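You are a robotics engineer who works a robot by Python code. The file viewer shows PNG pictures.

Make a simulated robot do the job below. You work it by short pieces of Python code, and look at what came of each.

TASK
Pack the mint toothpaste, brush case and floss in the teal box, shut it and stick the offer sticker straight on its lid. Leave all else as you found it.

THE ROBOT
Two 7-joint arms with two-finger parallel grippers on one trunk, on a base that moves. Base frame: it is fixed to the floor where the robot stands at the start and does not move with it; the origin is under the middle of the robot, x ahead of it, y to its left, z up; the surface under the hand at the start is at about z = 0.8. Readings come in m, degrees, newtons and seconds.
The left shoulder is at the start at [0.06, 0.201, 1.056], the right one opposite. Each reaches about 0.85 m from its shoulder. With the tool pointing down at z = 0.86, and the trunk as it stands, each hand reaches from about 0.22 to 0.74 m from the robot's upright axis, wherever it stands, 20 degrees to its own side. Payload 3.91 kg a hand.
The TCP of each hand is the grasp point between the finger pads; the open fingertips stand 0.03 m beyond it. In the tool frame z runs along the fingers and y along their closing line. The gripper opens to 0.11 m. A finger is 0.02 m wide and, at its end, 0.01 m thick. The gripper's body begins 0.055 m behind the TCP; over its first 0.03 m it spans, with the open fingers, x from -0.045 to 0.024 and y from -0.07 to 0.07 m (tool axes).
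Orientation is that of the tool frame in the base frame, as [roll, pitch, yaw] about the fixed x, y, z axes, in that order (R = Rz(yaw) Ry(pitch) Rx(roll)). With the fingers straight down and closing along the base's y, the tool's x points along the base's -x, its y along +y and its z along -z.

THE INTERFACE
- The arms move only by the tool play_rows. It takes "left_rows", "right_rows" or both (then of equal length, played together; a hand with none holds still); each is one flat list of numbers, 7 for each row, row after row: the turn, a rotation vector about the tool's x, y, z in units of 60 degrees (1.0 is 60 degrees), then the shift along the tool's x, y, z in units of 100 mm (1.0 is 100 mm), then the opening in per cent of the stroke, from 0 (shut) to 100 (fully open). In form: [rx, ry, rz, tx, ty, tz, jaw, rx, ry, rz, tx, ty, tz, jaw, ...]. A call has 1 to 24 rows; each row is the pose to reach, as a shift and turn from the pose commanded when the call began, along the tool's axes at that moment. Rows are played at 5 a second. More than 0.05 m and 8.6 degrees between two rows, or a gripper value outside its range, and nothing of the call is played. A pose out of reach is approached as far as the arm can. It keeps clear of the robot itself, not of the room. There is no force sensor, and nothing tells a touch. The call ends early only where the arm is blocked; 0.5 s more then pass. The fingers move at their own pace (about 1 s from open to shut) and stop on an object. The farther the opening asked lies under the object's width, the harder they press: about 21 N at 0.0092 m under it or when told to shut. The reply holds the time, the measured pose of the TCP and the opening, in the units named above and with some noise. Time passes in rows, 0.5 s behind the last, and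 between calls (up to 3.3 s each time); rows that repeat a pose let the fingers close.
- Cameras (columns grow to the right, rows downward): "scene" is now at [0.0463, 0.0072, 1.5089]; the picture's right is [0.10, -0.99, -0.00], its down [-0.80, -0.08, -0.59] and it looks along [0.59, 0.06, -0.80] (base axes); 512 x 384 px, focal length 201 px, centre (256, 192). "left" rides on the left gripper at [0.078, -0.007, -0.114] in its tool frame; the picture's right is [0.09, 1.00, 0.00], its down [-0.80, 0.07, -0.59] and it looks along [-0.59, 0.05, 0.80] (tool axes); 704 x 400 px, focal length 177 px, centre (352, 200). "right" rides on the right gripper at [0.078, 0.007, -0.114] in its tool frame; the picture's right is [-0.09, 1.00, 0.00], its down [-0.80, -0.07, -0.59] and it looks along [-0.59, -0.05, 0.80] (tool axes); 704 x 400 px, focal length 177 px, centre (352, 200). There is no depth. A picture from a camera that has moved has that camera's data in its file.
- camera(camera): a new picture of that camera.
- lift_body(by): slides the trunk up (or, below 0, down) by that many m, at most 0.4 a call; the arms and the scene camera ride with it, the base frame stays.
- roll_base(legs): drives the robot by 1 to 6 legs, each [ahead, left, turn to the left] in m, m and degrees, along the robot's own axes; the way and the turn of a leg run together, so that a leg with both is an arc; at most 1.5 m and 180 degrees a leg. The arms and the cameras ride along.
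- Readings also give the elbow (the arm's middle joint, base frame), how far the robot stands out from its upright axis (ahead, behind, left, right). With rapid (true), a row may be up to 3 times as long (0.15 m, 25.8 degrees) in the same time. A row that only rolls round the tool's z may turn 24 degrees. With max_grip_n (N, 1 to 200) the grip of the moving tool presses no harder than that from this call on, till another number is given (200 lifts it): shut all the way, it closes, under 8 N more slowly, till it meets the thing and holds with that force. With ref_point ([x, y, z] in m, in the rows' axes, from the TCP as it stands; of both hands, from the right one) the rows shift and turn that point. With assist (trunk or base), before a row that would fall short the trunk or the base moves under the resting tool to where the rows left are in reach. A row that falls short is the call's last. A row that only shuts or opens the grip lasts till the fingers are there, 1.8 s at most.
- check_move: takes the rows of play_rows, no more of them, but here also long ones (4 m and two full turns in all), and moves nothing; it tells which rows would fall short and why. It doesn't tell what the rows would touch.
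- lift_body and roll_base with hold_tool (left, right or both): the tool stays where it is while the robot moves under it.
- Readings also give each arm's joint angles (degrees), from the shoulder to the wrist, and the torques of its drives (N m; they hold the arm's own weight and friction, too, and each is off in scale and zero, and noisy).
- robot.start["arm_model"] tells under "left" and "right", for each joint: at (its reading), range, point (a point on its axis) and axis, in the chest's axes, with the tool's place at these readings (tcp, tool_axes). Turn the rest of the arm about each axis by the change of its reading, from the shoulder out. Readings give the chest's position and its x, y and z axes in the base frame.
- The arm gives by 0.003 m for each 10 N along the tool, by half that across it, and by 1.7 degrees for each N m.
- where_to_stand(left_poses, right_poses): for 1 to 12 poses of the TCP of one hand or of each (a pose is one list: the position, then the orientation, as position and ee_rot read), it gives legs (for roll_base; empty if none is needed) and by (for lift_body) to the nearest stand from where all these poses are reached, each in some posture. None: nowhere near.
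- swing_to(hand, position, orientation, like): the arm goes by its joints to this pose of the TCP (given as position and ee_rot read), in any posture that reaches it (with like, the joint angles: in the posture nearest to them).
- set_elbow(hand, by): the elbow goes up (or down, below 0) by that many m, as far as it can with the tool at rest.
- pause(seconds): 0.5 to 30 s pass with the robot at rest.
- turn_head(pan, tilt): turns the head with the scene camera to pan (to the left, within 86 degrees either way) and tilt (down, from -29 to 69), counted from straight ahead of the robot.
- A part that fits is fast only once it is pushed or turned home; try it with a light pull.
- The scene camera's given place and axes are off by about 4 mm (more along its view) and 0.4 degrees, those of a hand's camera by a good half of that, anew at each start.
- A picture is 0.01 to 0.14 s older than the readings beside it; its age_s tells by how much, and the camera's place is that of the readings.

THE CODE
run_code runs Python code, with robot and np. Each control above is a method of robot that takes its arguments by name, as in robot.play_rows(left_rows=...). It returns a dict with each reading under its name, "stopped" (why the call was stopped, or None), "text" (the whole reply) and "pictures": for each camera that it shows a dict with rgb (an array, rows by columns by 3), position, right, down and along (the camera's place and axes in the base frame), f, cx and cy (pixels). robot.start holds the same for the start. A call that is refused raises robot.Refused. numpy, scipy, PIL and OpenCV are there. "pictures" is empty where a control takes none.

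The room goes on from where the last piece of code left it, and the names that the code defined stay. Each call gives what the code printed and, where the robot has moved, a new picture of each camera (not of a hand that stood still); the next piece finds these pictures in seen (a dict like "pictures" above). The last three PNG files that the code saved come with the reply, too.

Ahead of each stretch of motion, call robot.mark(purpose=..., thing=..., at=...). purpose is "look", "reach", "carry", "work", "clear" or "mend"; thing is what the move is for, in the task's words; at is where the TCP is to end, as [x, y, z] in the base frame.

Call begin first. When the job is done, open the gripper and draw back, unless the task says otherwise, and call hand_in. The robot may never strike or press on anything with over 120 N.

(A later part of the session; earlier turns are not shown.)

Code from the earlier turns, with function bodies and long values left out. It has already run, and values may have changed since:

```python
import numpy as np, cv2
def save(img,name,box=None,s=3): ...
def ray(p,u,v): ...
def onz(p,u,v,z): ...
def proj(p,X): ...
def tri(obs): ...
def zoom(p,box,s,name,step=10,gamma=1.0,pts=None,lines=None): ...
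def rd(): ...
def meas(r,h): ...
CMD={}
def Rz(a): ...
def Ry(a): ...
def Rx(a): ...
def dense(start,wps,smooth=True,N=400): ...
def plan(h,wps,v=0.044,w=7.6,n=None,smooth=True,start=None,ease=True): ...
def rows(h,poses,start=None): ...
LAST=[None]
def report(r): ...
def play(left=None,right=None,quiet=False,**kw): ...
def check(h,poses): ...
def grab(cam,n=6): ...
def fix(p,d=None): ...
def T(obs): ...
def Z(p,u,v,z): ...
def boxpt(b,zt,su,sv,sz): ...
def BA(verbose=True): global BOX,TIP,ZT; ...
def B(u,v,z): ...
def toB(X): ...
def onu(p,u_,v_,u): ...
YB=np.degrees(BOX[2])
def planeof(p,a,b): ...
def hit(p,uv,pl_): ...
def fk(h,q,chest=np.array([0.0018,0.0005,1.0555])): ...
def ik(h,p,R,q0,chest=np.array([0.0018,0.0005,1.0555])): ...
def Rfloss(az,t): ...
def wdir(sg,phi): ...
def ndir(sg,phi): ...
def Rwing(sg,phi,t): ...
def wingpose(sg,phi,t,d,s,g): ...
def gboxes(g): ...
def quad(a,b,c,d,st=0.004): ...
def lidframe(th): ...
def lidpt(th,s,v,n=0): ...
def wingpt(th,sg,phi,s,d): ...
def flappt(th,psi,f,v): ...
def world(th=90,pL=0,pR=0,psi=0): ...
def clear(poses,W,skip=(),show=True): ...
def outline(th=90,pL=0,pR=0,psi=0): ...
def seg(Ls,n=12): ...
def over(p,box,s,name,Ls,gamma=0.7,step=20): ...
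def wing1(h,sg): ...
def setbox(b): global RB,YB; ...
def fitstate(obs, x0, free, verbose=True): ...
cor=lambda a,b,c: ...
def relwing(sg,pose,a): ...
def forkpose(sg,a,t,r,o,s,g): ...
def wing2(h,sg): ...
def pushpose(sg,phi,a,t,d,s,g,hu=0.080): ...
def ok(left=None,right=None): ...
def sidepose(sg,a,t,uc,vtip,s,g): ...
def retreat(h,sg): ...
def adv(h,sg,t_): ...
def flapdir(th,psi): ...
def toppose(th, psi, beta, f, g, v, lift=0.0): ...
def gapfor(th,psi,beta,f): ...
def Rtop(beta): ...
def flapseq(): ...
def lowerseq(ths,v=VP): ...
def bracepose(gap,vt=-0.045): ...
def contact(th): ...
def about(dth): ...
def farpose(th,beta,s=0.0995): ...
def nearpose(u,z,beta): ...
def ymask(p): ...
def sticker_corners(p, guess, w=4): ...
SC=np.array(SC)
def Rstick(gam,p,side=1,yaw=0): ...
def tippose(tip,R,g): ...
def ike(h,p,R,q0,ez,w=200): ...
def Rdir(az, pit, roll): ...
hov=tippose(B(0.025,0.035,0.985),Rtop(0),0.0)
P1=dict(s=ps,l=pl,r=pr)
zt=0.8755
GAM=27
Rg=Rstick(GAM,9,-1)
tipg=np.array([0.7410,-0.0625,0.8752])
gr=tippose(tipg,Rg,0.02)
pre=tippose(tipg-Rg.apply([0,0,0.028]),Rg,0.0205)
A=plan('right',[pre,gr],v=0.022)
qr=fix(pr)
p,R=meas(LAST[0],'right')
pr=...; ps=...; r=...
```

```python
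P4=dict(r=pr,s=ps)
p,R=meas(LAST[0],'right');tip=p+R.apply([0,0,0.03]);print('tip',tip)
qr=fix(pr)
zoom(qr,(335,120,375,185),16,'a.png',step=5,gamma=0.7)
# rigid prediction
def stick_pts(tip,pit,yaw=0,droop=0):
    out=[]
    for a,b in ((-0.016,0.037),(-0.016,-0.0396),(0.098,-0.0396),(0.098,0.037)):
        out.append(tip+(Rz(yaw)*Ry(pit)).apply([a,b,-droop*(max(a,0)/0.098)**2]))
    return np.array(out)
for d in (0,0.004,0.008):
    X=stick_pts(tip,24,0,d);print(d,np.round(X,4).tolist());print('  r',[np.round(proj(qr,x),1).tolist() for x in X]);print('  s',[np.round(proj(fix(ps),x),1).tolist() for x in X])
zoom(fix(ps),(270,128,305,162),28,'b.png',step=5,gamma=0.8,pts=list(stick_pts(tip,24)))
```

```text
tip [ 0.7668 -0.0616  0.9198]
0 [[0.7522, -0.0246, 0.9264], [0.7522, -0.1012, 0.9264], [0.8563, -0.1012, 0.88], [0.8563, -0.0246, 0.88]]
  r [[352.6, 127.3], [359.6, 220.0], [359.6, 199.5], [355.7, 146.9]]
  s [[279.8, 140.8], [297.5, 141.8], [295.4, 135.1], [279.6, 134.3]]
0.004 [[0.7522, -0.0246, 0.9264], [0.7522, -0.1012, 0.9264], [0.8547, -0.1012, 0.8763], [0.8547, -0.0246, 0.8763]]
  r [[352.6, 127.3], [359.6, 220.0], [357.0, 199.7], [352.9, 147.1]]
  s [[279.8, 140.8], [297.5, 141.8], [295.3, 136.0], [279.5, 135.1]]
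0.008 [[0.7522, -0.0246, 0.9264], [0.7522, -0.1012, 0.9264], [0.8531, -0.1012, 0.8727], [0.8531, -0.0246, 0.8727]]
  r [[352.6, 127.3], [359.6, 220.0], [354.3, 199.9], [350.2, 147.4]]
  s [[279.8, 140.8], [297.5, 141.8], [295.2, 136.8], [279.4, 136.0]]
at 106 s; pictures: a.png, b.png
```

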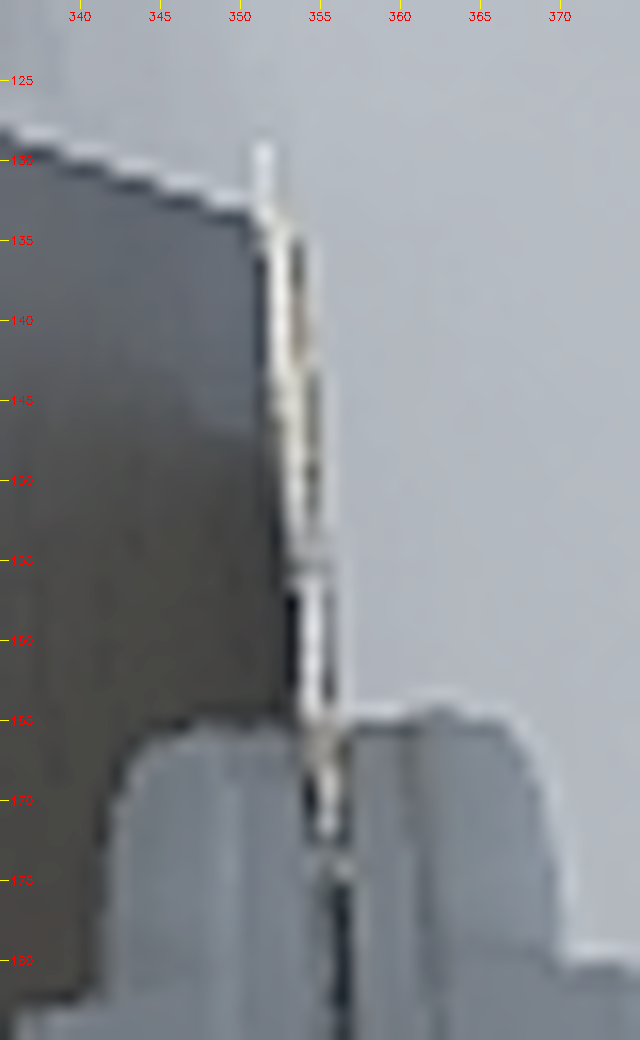

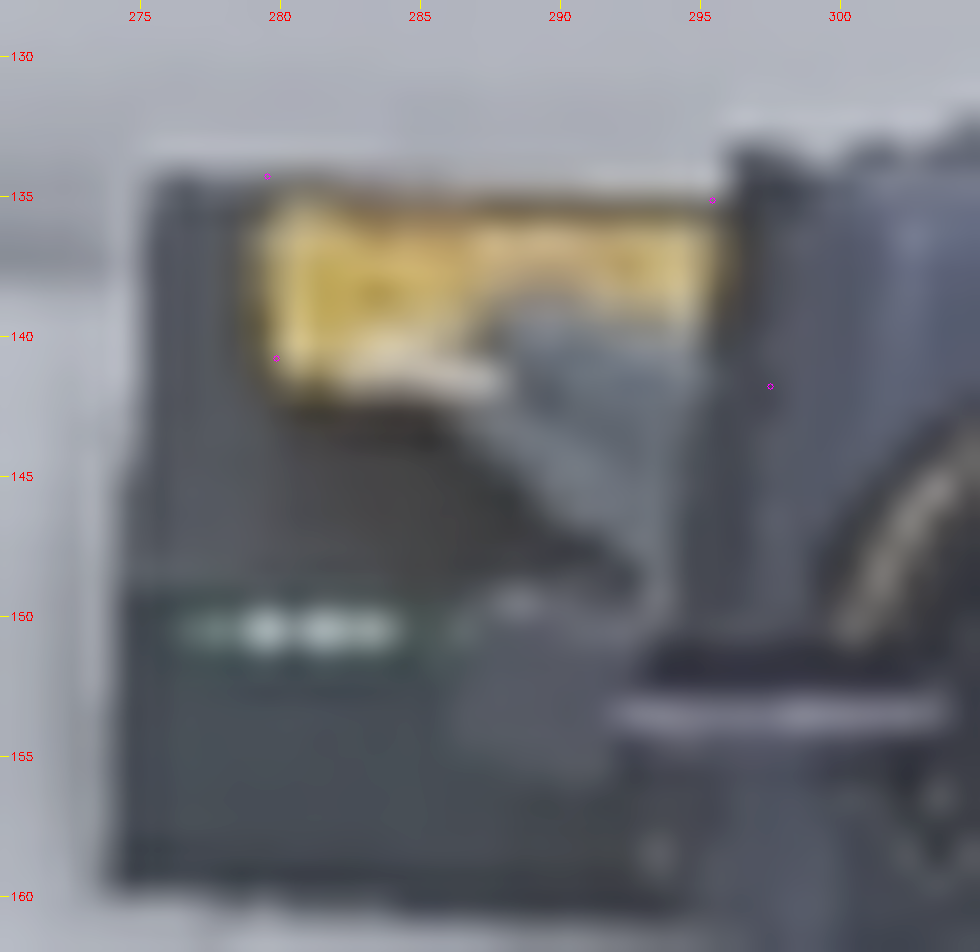

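```python
zoom(P1['l'],(175,45,285,165),9,'a.png',step=10)
zoom(P1['l'],(30,0,185,125),7,'b.png',step=10)
PIT=10
tipH=B(-0.0405,-0.016,0.8755+0.033)
W=[tippose([0.745,-0.063,0.945],Rstick(GAM,20,-1),0),tippose([0.50,-0.045,0.955],Rstick(GAM,14,-1,-3),0),tippose([0.405,0.05,0.945],Rstick(GAM,11,-1,-6),0),tippose(tipH,Rstick(GAM,PIT,-1,YB),0)]
Cp=plan('right',W,v=0.04)
q=np.array(LAST[0]['right_joint angles'])
for p,R,g in Cp:
    q,e=ik('right',p,R,q);P=fk('right',q)[2];t_=p+R.apply([0,0,0.03])
    print(np.round(t_,3),np.round(q),round(e,2),'elbow',np.round(P[3],3),'wrist',np.round(P[5],3))
low=tippose(B(-0.0405,-0.016,0.8755+0.014),Rstick(GAM,PIT,-1,YB),0)
for az in (27,40,50):
    br=[tippose(B(-0.065,-0.028,0.893),Rstick(GAM,PIT,-1,YB),0.004),tippose(B(-0.09,-0.035,0.885),Rstick((GAM+az)/2,13,-1,YB),0.004),tippose(B(-0.085,-0.033,0.862),Rstick(az,15,-1,YB),0.004)]
    Bp=plan('right',br,start=low,v=0.03)
    print(az,len(Cp),len(Bp));ok(None,Cp+[low]+Bp)
```

```text
[ 0.753 -0.063  0.939] [ 30.  75.  59.  80.  31. -17.  -9.] 0.0 elbow [ 0.342 -0.385  1.085] wrist [ 0.558 -0.17   1.016]
[ 0.716 -0.063  0.948] [ 36.  76.  65.  90.  23. -24.  -7.] 0.0 elbow [ 0.326 -0.409  1.065] wrist [ 0.517 -0.168  1.016]
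[ 0.677 -0.062  0.95 ] [ 40.  77.  68. 100.  18. -31.  -5.] 0.0 elbow [ 0.311 -0.427  1.053] wrist [ 0.477 -0.165  1.016]
[ 0.639 -0.06   0.952] [ 44.  78.  69. 108.  14. -38.  -4.] 0.0 elbow [ 0.299 -0.44   1.042] wrist [ 0.436 -0.162  1.014]
[ 0.6   -0.057  0.953] [ 47.  79.  70. 117.  11. -44.  -2.] 0.0 elbow [ 0.288 -0.449  1.032] wrist [ 0.396 -0.157  1.012]
[ 0.561 -0.053  0.954] [ 49.  81.  70. 125.   8. -51.  -1.] 0.0 elbow [ 0.281 -0.455  1.022] wrist [ 0.356 -0.152  1.01 ]
[ 0.523 -0.049  0.955] [ 49.  82.  69. 132.   4. -59.  -1.] 0.0 elbow [ 0.278 -0.455  1.011] wrist [ 0.316 -0.146  1.008]
[ 0.485 -0.04   0.955] [ 48.  85.  67. 139.  -0. -68.  -0.] 0.0 elbow [ 0.285 -0.447  0.996] wrist [ 0.276 -0.135  1.004]
[ 0.454 -0.019  0.953] [ 42.  90.  64. 142.  -4. -80.  -1.] 0.0 elbow [ 0.31  -0.414  0.976] wrist [ 0.242 -0.11   1.   ]
[0.428 0.009 0.95 ] [ 34.  97.  61. 143.  -9. -93.  -1.] 0.0 elbow [ 0.34  -0.362  0.955] wrist [ 0.214 -0.079  0.994]
[0.408 0.042 0.946] [  24.  103.   59.  141.  -13. -103.   -2.] 0.0 elbow [ 0.361 -0.302  0.939] wrist [ 0.193 -0.043  0.987]
[0.397 0.078 0.938] [  16.  108.   59.  136.  -16. -108.   -2.] 0.0 elbow [ 0.369 -0.249  0.927] wrist [ 0.181 -0.006  0.977]
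[0.39  0.114 0.925] [  10.  112.   58.  130.  -18. -109.   -1.] 0.0 elbow [ 0.368 -0.208  0.917] wrist [0.173 0.031 0.962]
[0.388 0.139 0.914] [   6.  115.   58.  125.  -19. -109.   -0.] 0.0 elbow [ 0.365 -0.184  0.911] wrist [0.171 0.057 0.951]
[0.387 0.151 0.908] [   5.  116.   59.  123.  -19. -109.    0.] 0.0 elbow [ 0.363 -0.173  0.909] wrist [0.17  0.069 0.945]
27 15 3
right hand would fall short: row 16, 17, 18, 19 (row 16: the arm would meet the robot's body; short by 0.007 m and 0.0 degrees; the last pose is in reach with the trunk moved by -0.05 m; with assist the robot looks for a place from which the rows are in reach)
40 15 3
right hand would fall short: row 16, 17, 18, 19 (row 16: the arm would meet the robot's body; short by 0.007 m and 0.0 degrees; the last pose is in reach with the trunk moved by -0.05 m; with assist the robot looks for a place from which the rows are in reach)
50 15 6
right hand would fall short: row 16, 17, 18, 19, 20, 21, 22 (row 16: the arm would meet the robot's body; short by 0.007 m and 0.0 degrees; the last pose is in reach with the trunk moved by -0.05 m; with assist the robot looks for a place from which the rows are in reach)
at 106 s; pictures: scene, a.png, b.png
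```

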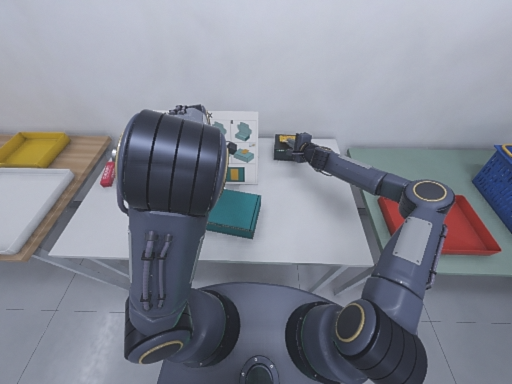

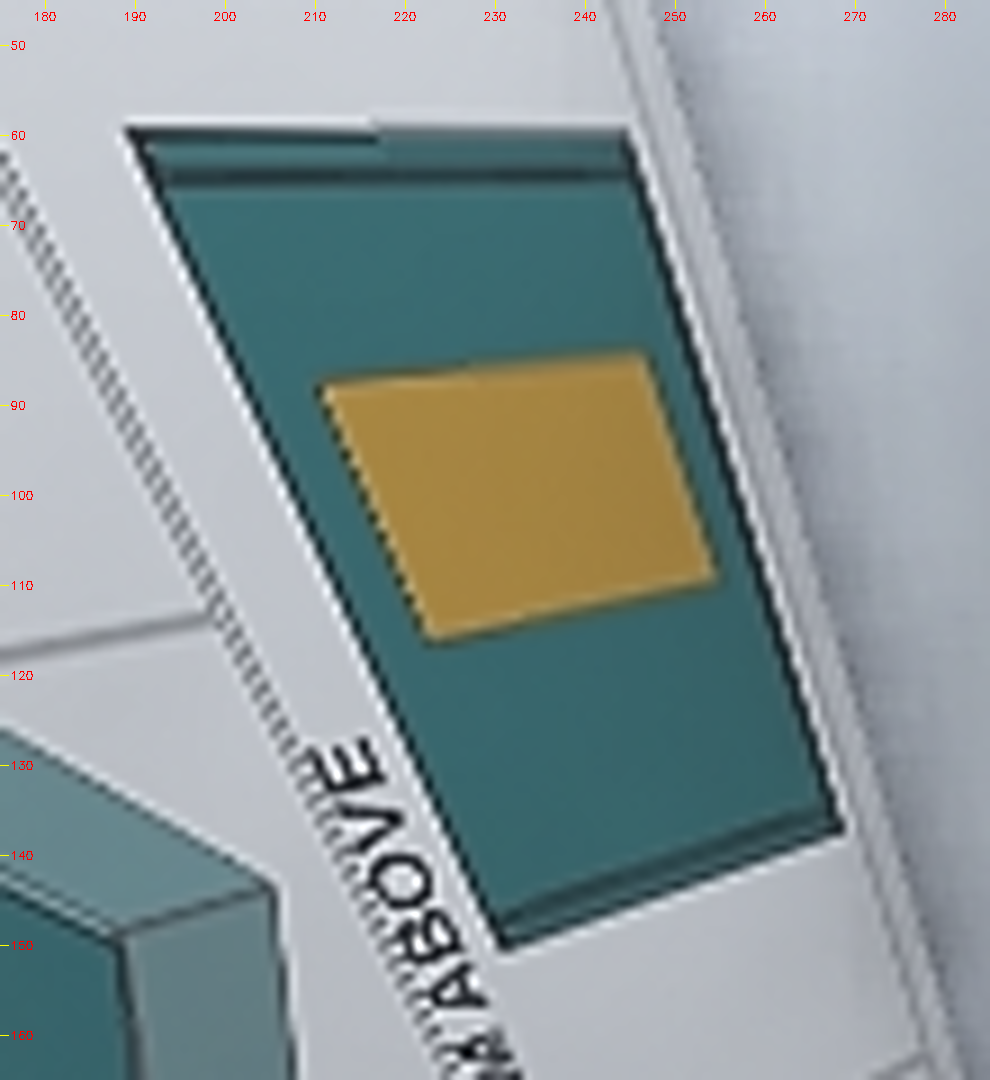

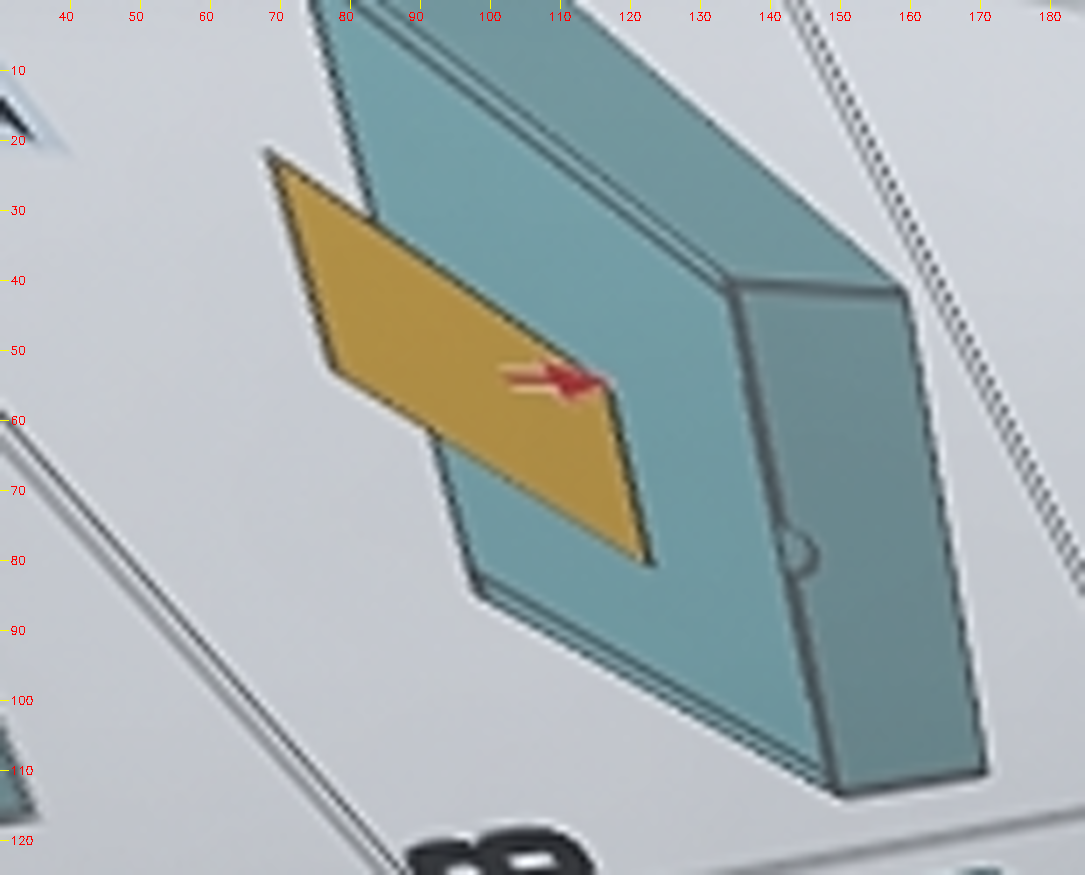

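```python
src=np.float32([[189.8,59.4],[244.6,59.8],[268.6,137.2],[231.2,150.2]]) # back-right, front-right, front-left, back-left
dst=np.float32([[0.076,-0.1195],[-0.076,-0.1195],[-0.076,0.1195],[0.076,0.1195]])
H=cv2.getPerspectiveTransform(src,dst)
sk=cv2.perspectiveTransform(np.float32([[[210.2,87.6],[246.4,84.0],[254.9,109.4],[222.6,116.4]]]),H)[0]
print(sk.round(4),sk.mean(0))
DX=0.09
tipH=B(-0.0405,-0.016,0.8755+0.040)+[DX,0,0]
W=[tippose([0.745,-0.063,0.945],Rstick(GAM,20,-1),0),tippose([0.56,-0.045,0.95],Rstick(GAM,14,-1,-3),0),tippose([0.485,0.05,0.94],Rstick(GAM,11,-1,-6),0),tippose(tipH,Rstick(GAM,PIT,-1,YB),0)]
Cp=plan('right',W,v=0.04)
q=np.array(LAST[0]['right_joint angles'])
for p,R,g in Cp:
    q,e=ik('right',p,R,q);P=fk('right',q)[2];t_=p+R.apply([0,0,0.03])
    Rs=R*Rstick(GAM,0,-1).inv();fl=t_+Rs.apply([0.098,0.037,-0.004])
    print(np.round(t_,3),'far-left',np.round(fl,3),np.round(q),round(e,2),'elbow',np.round(P[3],3))
sh=np.array([DX,0,0])
low=tippose(B(-0.0405,-0.016,0.8755+0.014)+sh,Rstick(GAM,PIT,-1,YB),0)
br=[tippose(B(-0.065,-0.028,0.893)+sh,Rstick(GAM,PIT,-1,YB),0.004),tippose(B(-0.09,-0.035,0.885)+sh,Rstick(GAM,13,-1,YB),0.004),tippose(B(-0.085,-0.033,0.862)+sh,Rstick(GAM,15,-1,YB),0.004)]
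ok(None,Cp+[low]+plan('right',br,start=low,v=0.03))
```

```text
[[ 0.057  -0.0571]
 [-0.0557 -0.0576]
 [-0.0565  0.0173]
 [ 0.0573  0.0182]] [ 0.0005 -0.0198]
[ 0.753 -0.063  0.939] far-left [ 0.842 -0.026  0.9  ] [ 30.  75.  59.  79.  32. -17.  -9.] 0.0 elbow [ 0.342 -0.384  1.085]
[ 0.716 -0.063  0.946] far-left [ 0.808 -0.026  0.911] [ 36.  77.  65.  90.  22. -25.  -7.] 0.0 elbow [ 0.326 -0.409  1.062]
[ 0.677 -0.06   0.948] far-left [ 0.77  -0.025  0.914] [ 41.  78.  68. 100.  17. -32.  -5.] 0.0 elbow [ 0.312 -0.426  1.046]
[ 0.639 -0.057  0.949] far-left [ 0.733 -0.023  0.917] [ 44.  80.  70. 108.  12. -39.  -4.] 0.0 elbow [ 0.3   -0.438  1.033]
[ 0.601 -0.053  0.949] far-left [ 0.695 -0.019  0.919] [ 46.  81.  70. 117.   8. -46.  -3.] 0.0 elbow [ 0.291 -0.445  1.02 ]
[ 0.563 -0.046  0.95 ] far-left [ 0.658 -0.014  0.922] [ 48.  84.  69. 124.   4. -54.  -2.] 0.0 elbow [ 0.287 -0.446  1.007]
[ 0.53  -0.026  0.949] far-left [0.627 0.004 0.923] [ 45.  87.  68. 130.  -0. -64.  -1.] 0.0 elbow [ 0.3  -0.43  0.99]
[0.505 0.003 0.946] far-left [0.603 0.032 0.921] [ 39.  92.  65. 132.  -4. -74.  -1.] 0.0 elbow [ 0.323 -0.396  0.973]
[0.488 0.037 0.942] far-left [0.587 0.064 0.919] [ 32.  97.  64. 131.  -8. -83.  -1.] 0.0 elbow [ 0.346 -0.351  0.957]
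[0.482 0.074 0.936] far-left [0.581 0.101 0.913] [ 24. 102.  63. 127. -10. -88.  -1.] 0.0 elbow [ 0.363 -0.305  0.946]
[0.479 0.112 0.926] far-left [0.578 0.138 0.905] [ 18. 106.  63. 121. -12. -90.  -0.] 0.0 elbow [ 0.371 -0.262  0.937]
[0.478 0.138 0.919] far-left [0.577 0.164 0.898] [ 13. 108.  63. 117. -13. -91.   0.] 0.0 elbow [ 0.373 -0.234  0.933]
[0.477 0.151 0.916] far-left [0.577 0.177 0.895] [ 11. 109.  63. 115. -13. -91.   1.] 0.0 elbow [ 0.374 -0.22   0.931]
every row is in reach
at 106 s; pictures: scene
```

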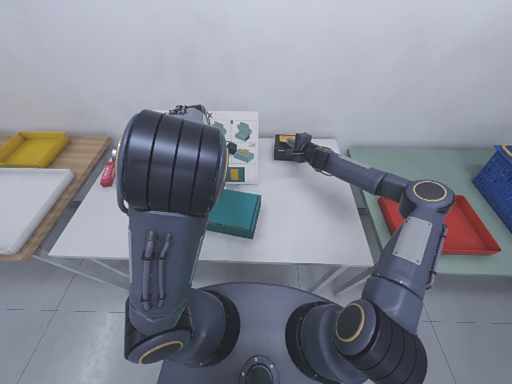

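```python
VS=-0.019
tipH=B(-0.0405,VS+0.002,0.955)+[DX,0,0]
W=[tippose([0.745,-0.063,0.945],Rstick(GAM,20,-1),0),tippose([0.56,-0.04,0.957],Rstick(GAM,14,-1,-3),0),tippose([0.49,0.05,0.958],Rstick(GAM,12,-1,-6),0),tippose(tipH,Rstick(GAM,PIT,-1,YB),0)]
Cp=plan('right',W,v=0.04)
if ok(None,Cp):
    robot.mark(purpose='carry',thing='offer sticker',at=[float(x) for x in Cp[-1][0]-[DX,0,0]])
    r=play(None,Cp)
    if not r['stopped']:
        b0=r['robot x, y, heading'];before={h:meas(r,h) for h in CMD}
        r=robot.roll_base(legs=[[-DX,0,0]]);LAST[0]=r
        b1=r['robot x, y, heading'];print(b0,b1,r['stopped'])
        Rb=Rz(b1[2]-b0[2])
        for h in CMD: CMD[h]=[np.array([b1[0],b1[1],0])+Rb.apply(CMD[h][0]-[b0[0],b0[1],0]),Rb*CMD[h][1],CMD[h][2]]
        report(r);print(r['right_elbow'])
```

```text
every row is in reach
left [0.4488 0.2023 1.0151] err mm [-1.4 -0.5  0.1] deg [ 0.   0.1 -0.3] open 0.0 q [-57.8, 42.8, -74.8, 99.5, 23.7, 64.5, 66.3] tau [-3.61, -7.91, -2.65, -5.37, -0.09, 0.12, -0.01]
right [0.4506 0.1424 0.9591] err mm [ 1.   2.5 -0.5] deg [-0.   0.1  0.2] open 0.0003 q [7.4, 103.1, 66.6, 116.6, -5.8, -94.0, 1.0] tau [-4.7, -13.0, 6.16, 2.05, -1.04, 0.17, 0.02]
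t 108.8 stopped None chest [0.0028, -0.0006, 1.056]
[-0.0009, -0.0013, -0.1] [-0.0883, -0.0004, 0.3] None
left [0.3609 0.2023 1.0134] err mm [-0.4 -4.5 -1.6] deg [ 0.   0.2 -0.7] open 0.0 q [-57.6, 43.0, -74.7, 99.3, 23.8, 64.5, 66.3] tau [-4.62, -8.41, -3.04, -4.83, -0.21, 0.18, 0.05]
right [0.3632 0.141  0.9585] err mm [ 2.  -2.9 -1.1] deg [-0.   0.3 -0.4] open 0.0003 q [7.5, 103.0, 66.6, 116.5, -5.7, -93.6, 1.1] tau [-5.48, -13.1, 6.52, 2.23, -1.15, -0.07, -0.01]
t 110.0 stopped None chest [-0.088, 0.0008, 1.0559]
[0.2967, -0.2179, 0.968]
at 110 s; pictures: scene, right, left
```

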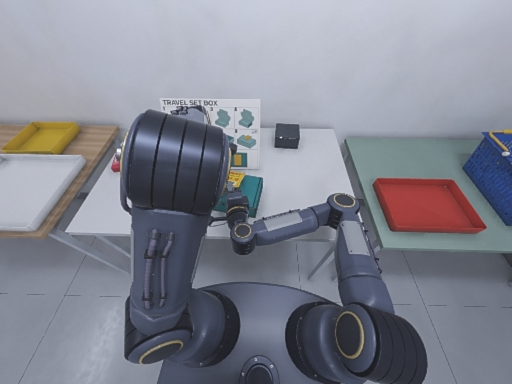

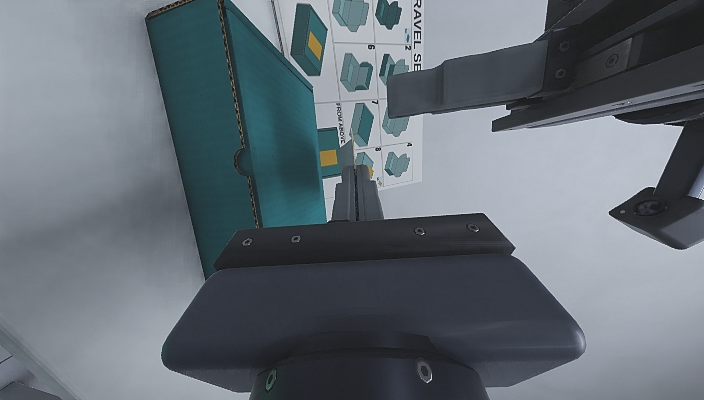

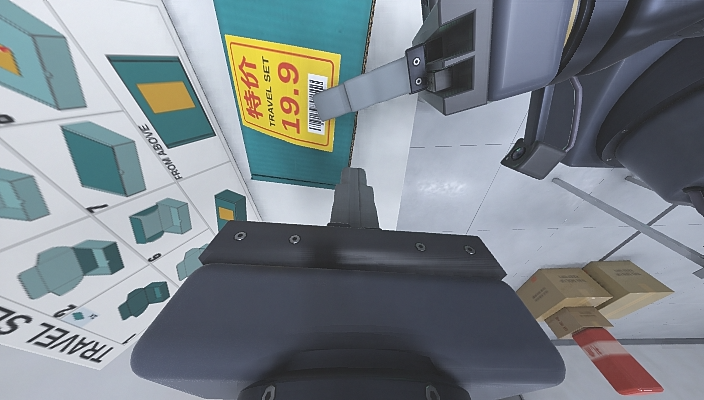

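```python
CMD['right']=[Cp[-1][0]+[-0.0877,-0.0008,0],Rz(-0.08)*Cp[-1][1],0.0]
CMD['left']=[hov[0]+[-0.0877,-0.0008,0],Rz(-0.08)*hov[1],0.0]
report(LAST[0])
ps=grab('scene');pl=grab('left');pr=grab('right');P5=dict(s=ps,l=pl,r=pr)
zoom(pl,(200,0,390,200),6,'a.png',step=10)
zoom(pr,(300,110,400,200),10,'b.png',step=10,gamma=0.7)
zoom(ps,(205,155,275,230),12,'c.png',step=10,gamma=0.8)
```

```text
left [0.3609 0.2023 1.0134] err mm [-1.6  0.3 -1.6] deg [ 0.   0.2 -0.2] open 0.0 q [-57.6, 43.0, -74.7, 99.3, 23.8, 64.5, 66.3] tau [-4.62, -8.41, -3.04, -4.83, -0.21, 0.18, 0.05]
right [0.3632 0.141  0.9585] err mm [ 1.3  1.9 -1.1] deg [-0.   0.3  0.1] open 0.0003 q [7.5, 103.0, 66.6, 116.5, -5.7, -93.6, 1.1] tau [-5.48, -13.1, 6.52, 2.23, -1.15, -0.07, -0.01]
t 110.0 stopped None chest [-0.088, 0.0008, 1.0559]
at 110 s; pictures: a.png, b.png, c.png
```

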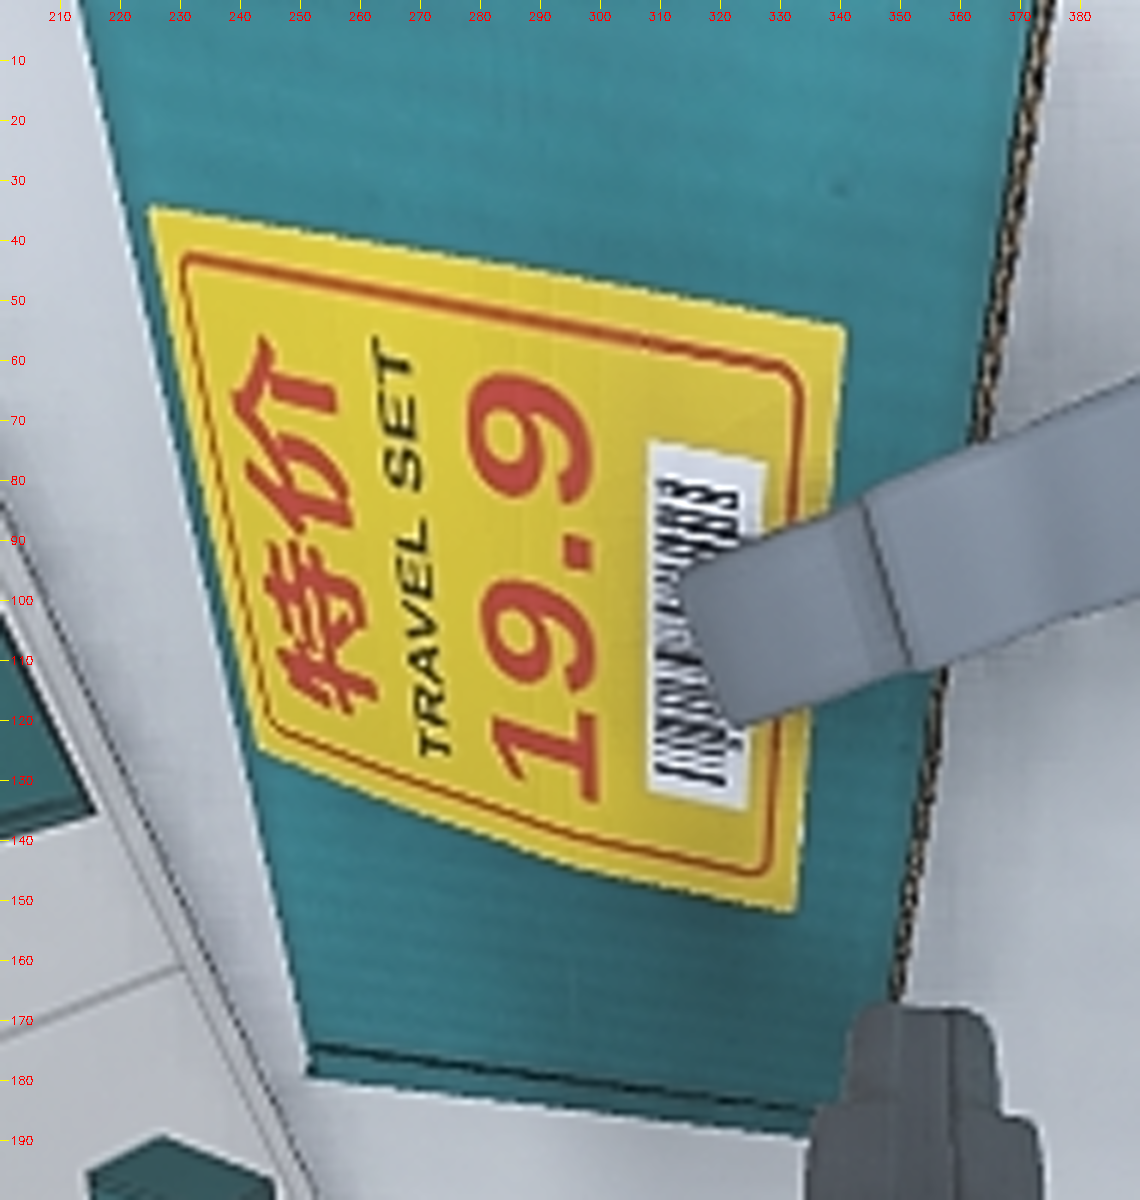

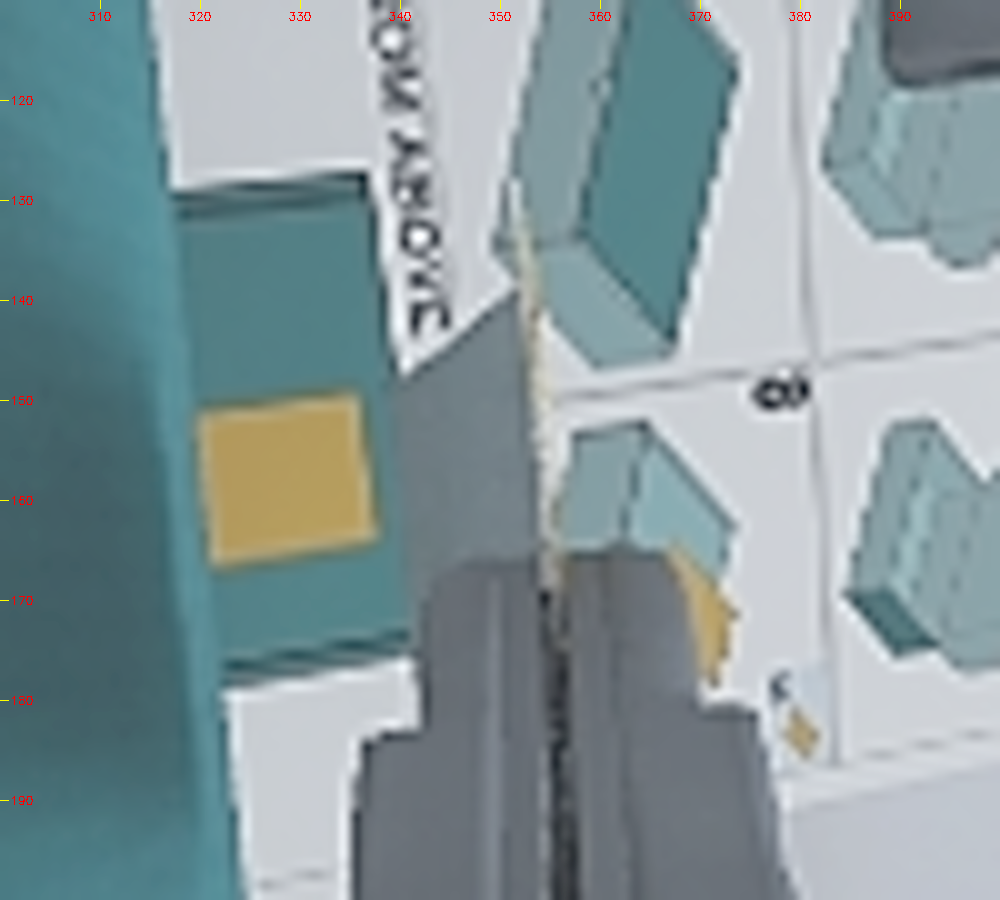

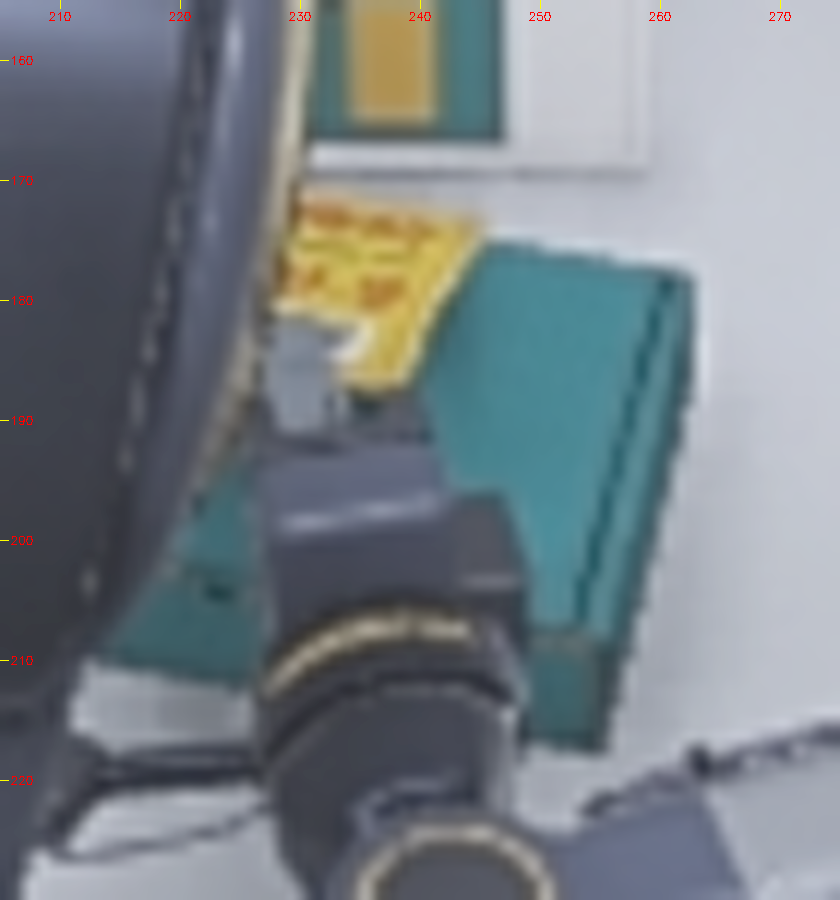

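```python
C=sticker_corners(pl,[(332.6,152),(341.3,54.5),(224.6,34.2),(243.0,124.4)],w=3);print(C.round(1))
NL,NR,FR_,FL_=(332.6,152),(341.3,54.5),(224.6,34.2),(243.0,124.4)
a=T([(pl,*NL),(pr,351.3,128.3)]);b=T([(pl,*FL_),(pr,339.3,148)]);print('NL',a,toB(a[0]));print('FL',b,toB(b[0]))
print('FR',T([(pl,*FR_),(ps,245.8,173)]),'NR',T([(pl,*NR),(ps,238.8,187.7)]))
def edge(p,A,Bq,z):
    X,Y=Z(p,*A,z),Z(p,*Bq,z);d=X-Y;return np.round(toB(X),4),np.round(toB(Y),4),round(np.linalg.norm(d),4),round(np.degrees(np.arctan2(-d[0],d[1])),2)
for z in (0.952,0.956,0.960): print('near',z,edge(pl,NL,NR,z))
for z in (0.91,0.915,0.92): print('far',z,edge(pl,FL_,FR_,z))
print('lid back',edge(pl,(251.4,173),(212.8,0.5),zt));print('lid front',edge(pl,(349.4,165),(376.3,0.5),zt))
print('left end',np.round(toB(Z(pl,251,179.3,zt)),4),np.round(toB(Z(pl,334,189.6,zt)),4))
print('scene BR,FR',np.round(toB(Z(ps,262.8,177.7,zt)),4),np.round(toB(Z(ps,256.3,208.6,zt)),4))
p,R=meas(LAST[0],'right');print('tip',toB(p+R.apply([0,0,0.03])))
```

```text
[[332.1 155. ]
 [340.9  54.2]
 [224.1  33.8]
 [243.1 126.9]]
NL (array([0.3811, 0.1898, 0.9565]), [[-0.0, -1.0], [0.3, -1.2]]) [-0.0513  0.0215  0.9565]
FL (array([0.4839, 0.1776, 0.9152]), [[-0.1, -0.6], [0.1, -0.4]]) [0.0523 0.0214 0.9152]
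FR (array([0.4766, 0.1036, 0.9127]), [[-0.1, -0.1], [-0.0, 0.0]]) NR (array([0.3729, 0.1147, 0.9514]), [[-0.7, -2.5], [-0.4, 0.1]])
near 0.952 (array([-0.0512,  0.0243,  0.952 ]), array([-0.0513, -0.0527,  0.952 ]), np.float64(0.077), np.float64(-6.83))
near 0.956 (array([-0.0514,  0.0227,  0.956 ]), array([-0.0515, -0.0525,  0.956 ]), np.float64(0.0752), np.float64(-6.83))
near 0.96 (array([-0.0516,  0.0211,  0.96  ]), array([-0.0517, -0.0524,  0.96  ]), np.float64(0.0734), np.float64(-6.83))
far 0.91 (array([0.0551, 0.0237, 0.91  ]), array([ 0.055, -0.053,  0.91 ]), np.float64(0.0767), np.float64(-6.8))
far 0.915 (array([0.0524, 0.0221, 0.915 ]), array([ 0.0523, -0.0529,  0.915 ]), np.float64(0.0749), np.float64(-6.8))
far 0.92 (array([0.0497, 0.0204, 0.92  ]), array([ 0.0496, -0.0527,  0.92  ]), np.float64(0.0731), np.float64(-6.8))
lid back (array([0.0762, 0.1082, 0.8755]), array([ 0.0781, -0.0774,  0.8755]), np.float64(0.1856), np.float64(-6.09))
lid front (array([-0.0742,  0.0721,  0.8755]), array([-0.0759, -0.1004,  0.8755]), np.float64(0.1725), np.float64(-7.28))
left end [0.0789 0.12   0.8755] [-0.0549  0.1202  0.8755]
scene BR,FR [ 0.0745 -0.1178  0.8755] [-0.0753 -0.1227  0.8755]
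tip [-0.037  -0.0155  0.9537]
at 110 s; pictures: none, as the robot has not moved
```

```python
ER=np.array([0.0013,0.0019,-0.001]);EL=np.array([-0.0017,0.0,-0.0005])
VT=-0.0155-0.0044
def rp(u,h,p,g=0.0,v=VT,gam=GAM): return tippose(B(u,v,zt+h)-ER,Rstick(gam,p,-1,YB+0.05),g)
def lp(u,h,v=VS,g=0.0): return tippose(B(u,v,zt+h)-EL,Rtop(0),g)
Rp=[rp(-0.036,0.070,10,v=-0.0175),rp(-0.0345,0.056,10,v=-0.0195),rp(-0.034,0.046,10),rp(-0.0345,0.039,10.5),rp(-0.037,0.031,12),rp(-0.039,0.022,13.5),rp(-0.0405,0.0165,14.5),rp(-0.0412,0.014,15)]
Lp=plan('left',[lp(0.0,0.105,v=0.0),lp(0.036,0.07),lp(0.037,0.035)],n=8)
for (p,R,g),(p2,R2,_) in zip(Lp,Rp): print(np.round(toB(p+R.apply([0,0,0.03])),3),np.round(toB(p2+R2.apply([0,0,0.03])),3))
if ok(Lp,Rp):
    robot.mark(purpose='carry',thing='offer sticker',at=[float(x) for x in Rp[-1][0]])
    r=play(Lp,Rp);print(r['right_elbow'])
    ps=grab('scene');pl=grab('left');pr=grab('right');P6=dict(s=ps,l=pl,r=pr)
    zoom(pl,(250,0,560,230),4,'a.png',step=20)
    zoom(pr,(290,90,420,220),8,'b.png',step=10,gamma=0.7)
    zoom(ps,(205,155,275,230),12,'c.png',step=10,gamma=0.8)
```

```text
[-0.058  0.026  0.985] [-0.037 -0.02   0.946]
[-0.034  0.016  0.984] [-0.036 -0.022  0.932]
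[-0.01   0.006  0.982] [-0.035 -0.022  0.922]
[ 0.012 -0.005  0.977] [-0.036 -0.022  0.916]
[ 0.03  -0.015  0.962] [-0.038 -0.022  0.908]
[ 0.038 -0.019  0.938] [-0.04  -0.022  0.898]
[ 0.039 -0.019  0.92 ] [-0.042 -0.022  0.893]
[ 0.039 -0.019  0.911] [-0.042 -0.022  0.89 ]
every row is in reach
left [0.4604 0.1378 0.9399] err mm [-5.3 -1.5 -1.1] deg [ 0.2 -0.  -0.3] open 0.0 q [-42.8, 60.5, -60.2, 79.0, 32.3, 64.4, 69.5] tau [-5.5, -13.15, -3.49, -5.01, -0.12, 0.15, 0.02]
right [0.3561 0.1384 0.8983] err mm [-1.6  3.3  0.9] deg [0.  0.4 0.1] open 0.0003 q [7.6, 102.5, 57.1, 114.9, -4.5, -91.9, 12.5] tau [-4.93, -12.57, 6.21, 1.86, -1.09, -0.15, 0.04]
t 112.7 stopped None chest [-0.0879, -0.0006, 1.0557]
[0.2944, -0.2168, 0.9718]
at 113 s; pictures: scene, right, left, a.png, b.png, c.png
```

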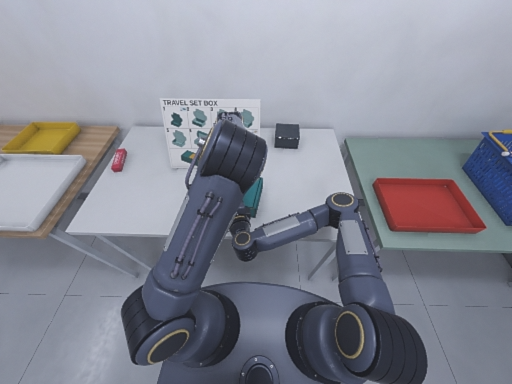

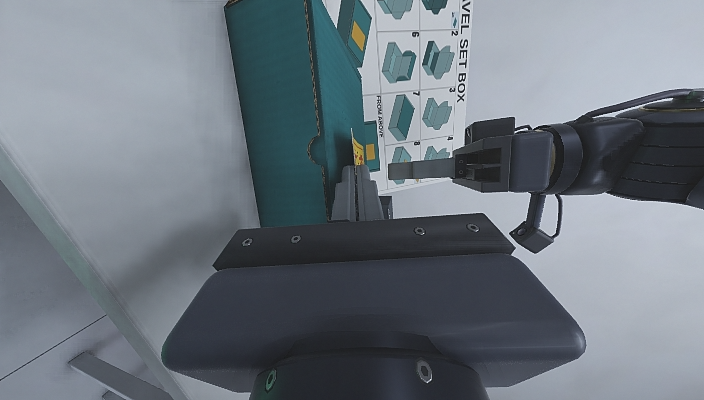

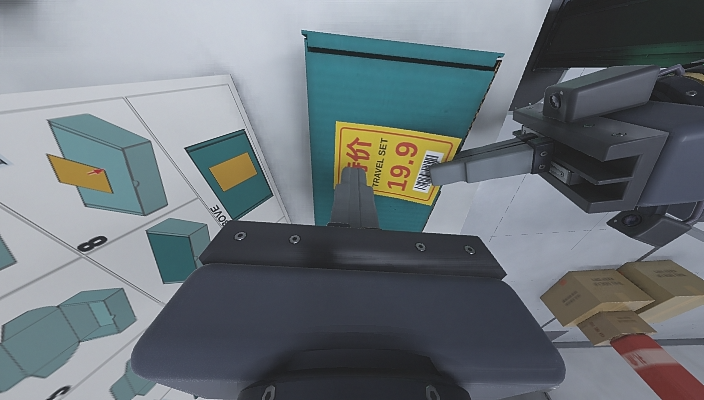

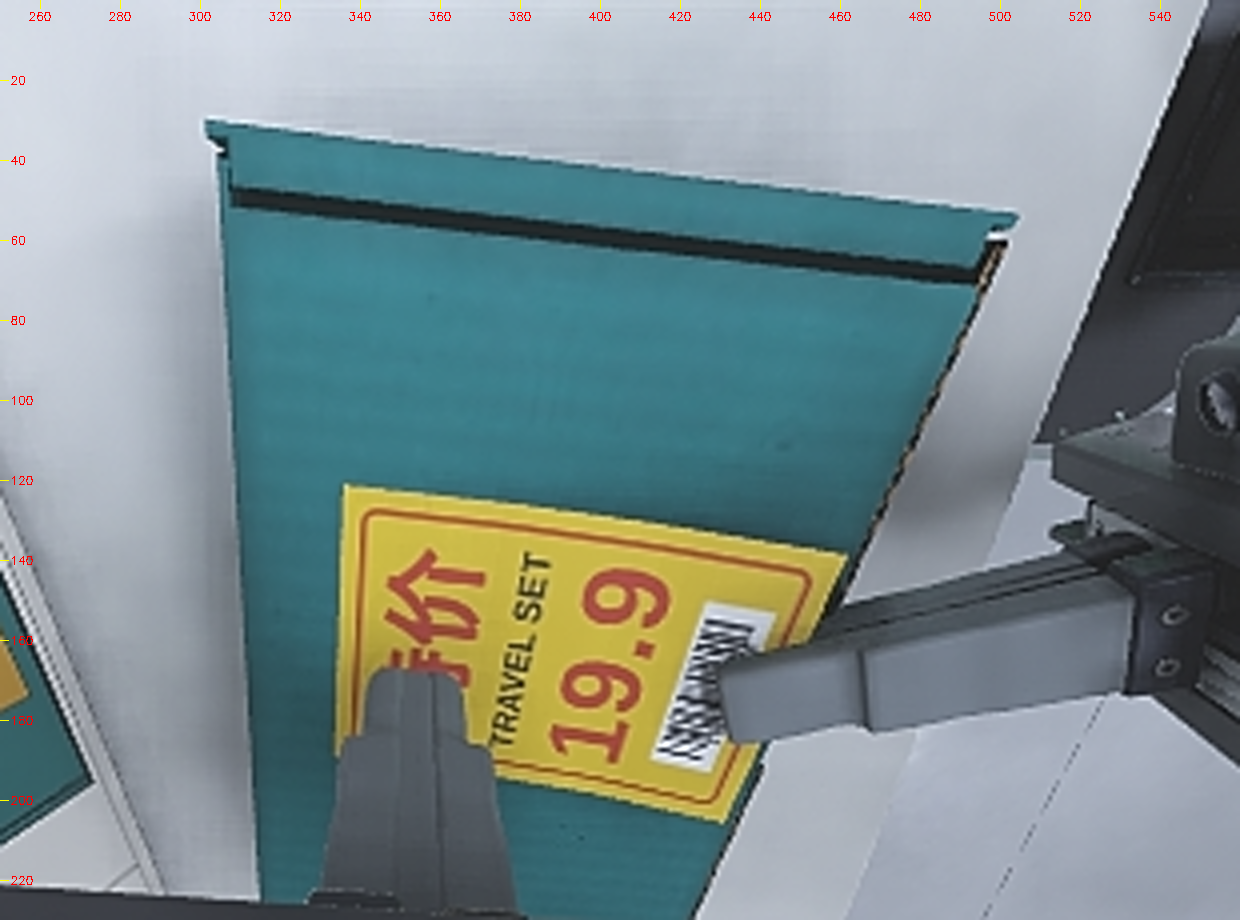

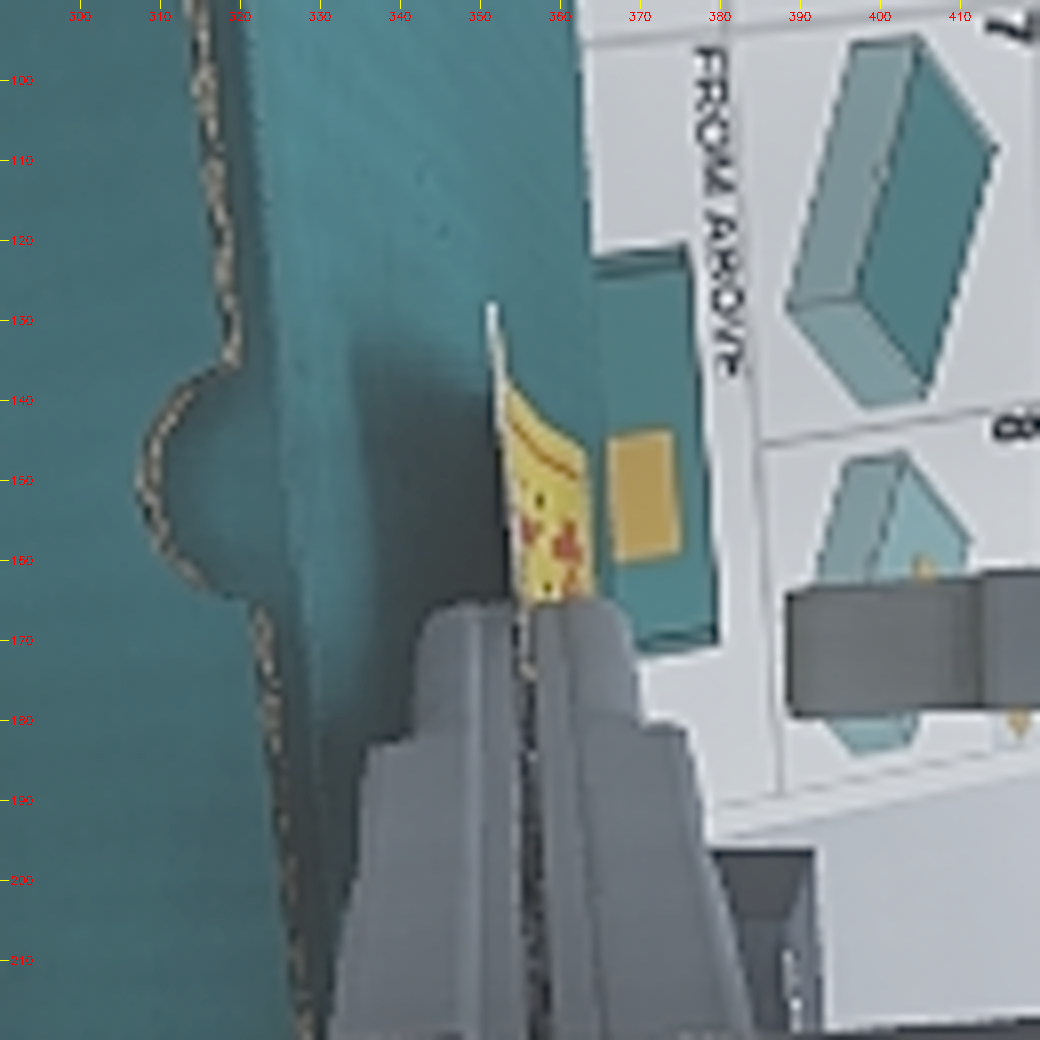

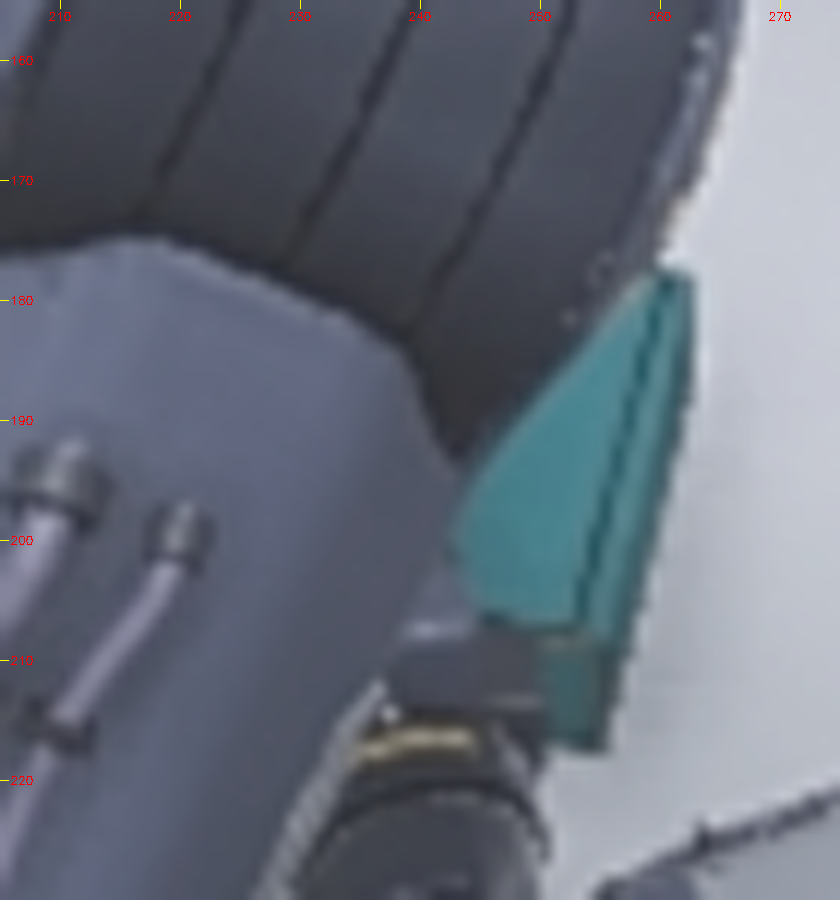

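```python
print('far edge',edge(pl,(334.0,189),(335.8,121),zt+0.0005))
print('right edge',edge(pl,(335.8,121),(378,126.8),zt+0.0005))
for z in (0.892,0.895): print('near edge',edge(pl,(431.3,205.6),(461.8,138.6),z))
print('lid back',edge(pl,(314.6,221),(304.8,45),zt));print('lid front',edge(pl,(441,191),(501.5,61),zt))
print('lid right edge',edge(pl,(308,51.8),(494,71),zt)); print('box right end',edge(pl,(301,30),(504.5,53.3),zt))
for h in ('left','right'):
    p,R=meas(LAST[0],h);print(h,'tip',np.round(toB(p+R.apply([0,0,0.03])),4))
print('NL',[np.round(toB(x),4) if i==0 else x for i,x in enumerate(T([(pl,431.3,205.6),(pr,351.3,128.0)]))])
# heights from the right camera: lid's front top edge (u=-0.073) and wall's top edge (u=-0.076)
qr=fix(pr)
def at_u(q,px,py,u):
    d=q['along']+q['right']*(px-q['cx'])/q['f']+q['down']*(py-q['cy'])/q['f'];a=toB(q['position']);b=toB(q['position']+d)-a
    return np.round(a+b*(u-a[0])/b[0],4)
print('lid front top',at_u(qr,322.3,110,-0.0725),at_u(qr,327,170,-0.0725));print('wall top',at_u(qr,316.5,110,-0.0745),at_u(qr,323,170,-0.0745));print('lid back',at_u(qr,363.2,110,0.076));print('sticker far-left',at_u(qr,363,146.2,0.056))
```

```text
far edge (array([0.0536, 0.0166, 0.876 ]), array([ 0.0538, -0.058 ,  0.876 ]), np.float64(0.0746), np.float64(-6.51))
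right edge (array([ 0.0538, -0.058 ,  0.876 ]), array([ 0.0144, -0.0563,  0.876 ]), np.float64(0.0395), np.float64(-99.15))
near edge (array([-0.0581,  0.019 ,  0.892 ]), array([-0.0583, -0.0567,  0.892 ]), np.float64(0.0757), np.float64(-6.88))
near edge (array([-0.0562,  0.0167,  0.895 ]), array([-0.0564, -0.0575,  0.895 ]), np.float64(0.0743), np.float64(-6.88))
lid back (array([0.0783, 0.0705, 0.8755]), array([ 0.0784, -0.1088,  0.8755]), np.float64(0.1793), np.float64(-6.65))
lid front (array([-0.0722,  0.0088,  0.8755]), array([-0.0724, -0.1124,  0.8755]), np.float64(0.1212), np.float64(-6.78))
lid right edge (array([ 0.0763, -0.1051,  0.8755]), array([-0.0701, -0.1059,  0.8755]), np.float64(0.1465), np.float64(-96.37))
box right end (array([ 0.0806, -0.1167,  0.8755]), array([-0.072 , -0.1169,  0.8755]), np.float64(0.1525), np.float64(-96.62))
left tip [ 0.0336 -0.0208  0.9099]
right tip [-0.0443 -0.0188  0.8912]
NL [array([-0.0572,  0.0174,  0.8931]), [[0.0, -0.5], [0.4, -0.7]]]
lid front top [-0.0725  0.0293  0.8758] [-0.0725 -0.0152  0.8747]
wall top [-0.0745  0.0294  0.872 ] [-0.0745 -0.0149  0.8722]
lid back [0.076  0.072  0.8731]
sticker far-left [0.056  0.0171 0.8739]
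at 113 s; pictures: none, as the robot has not moved
```

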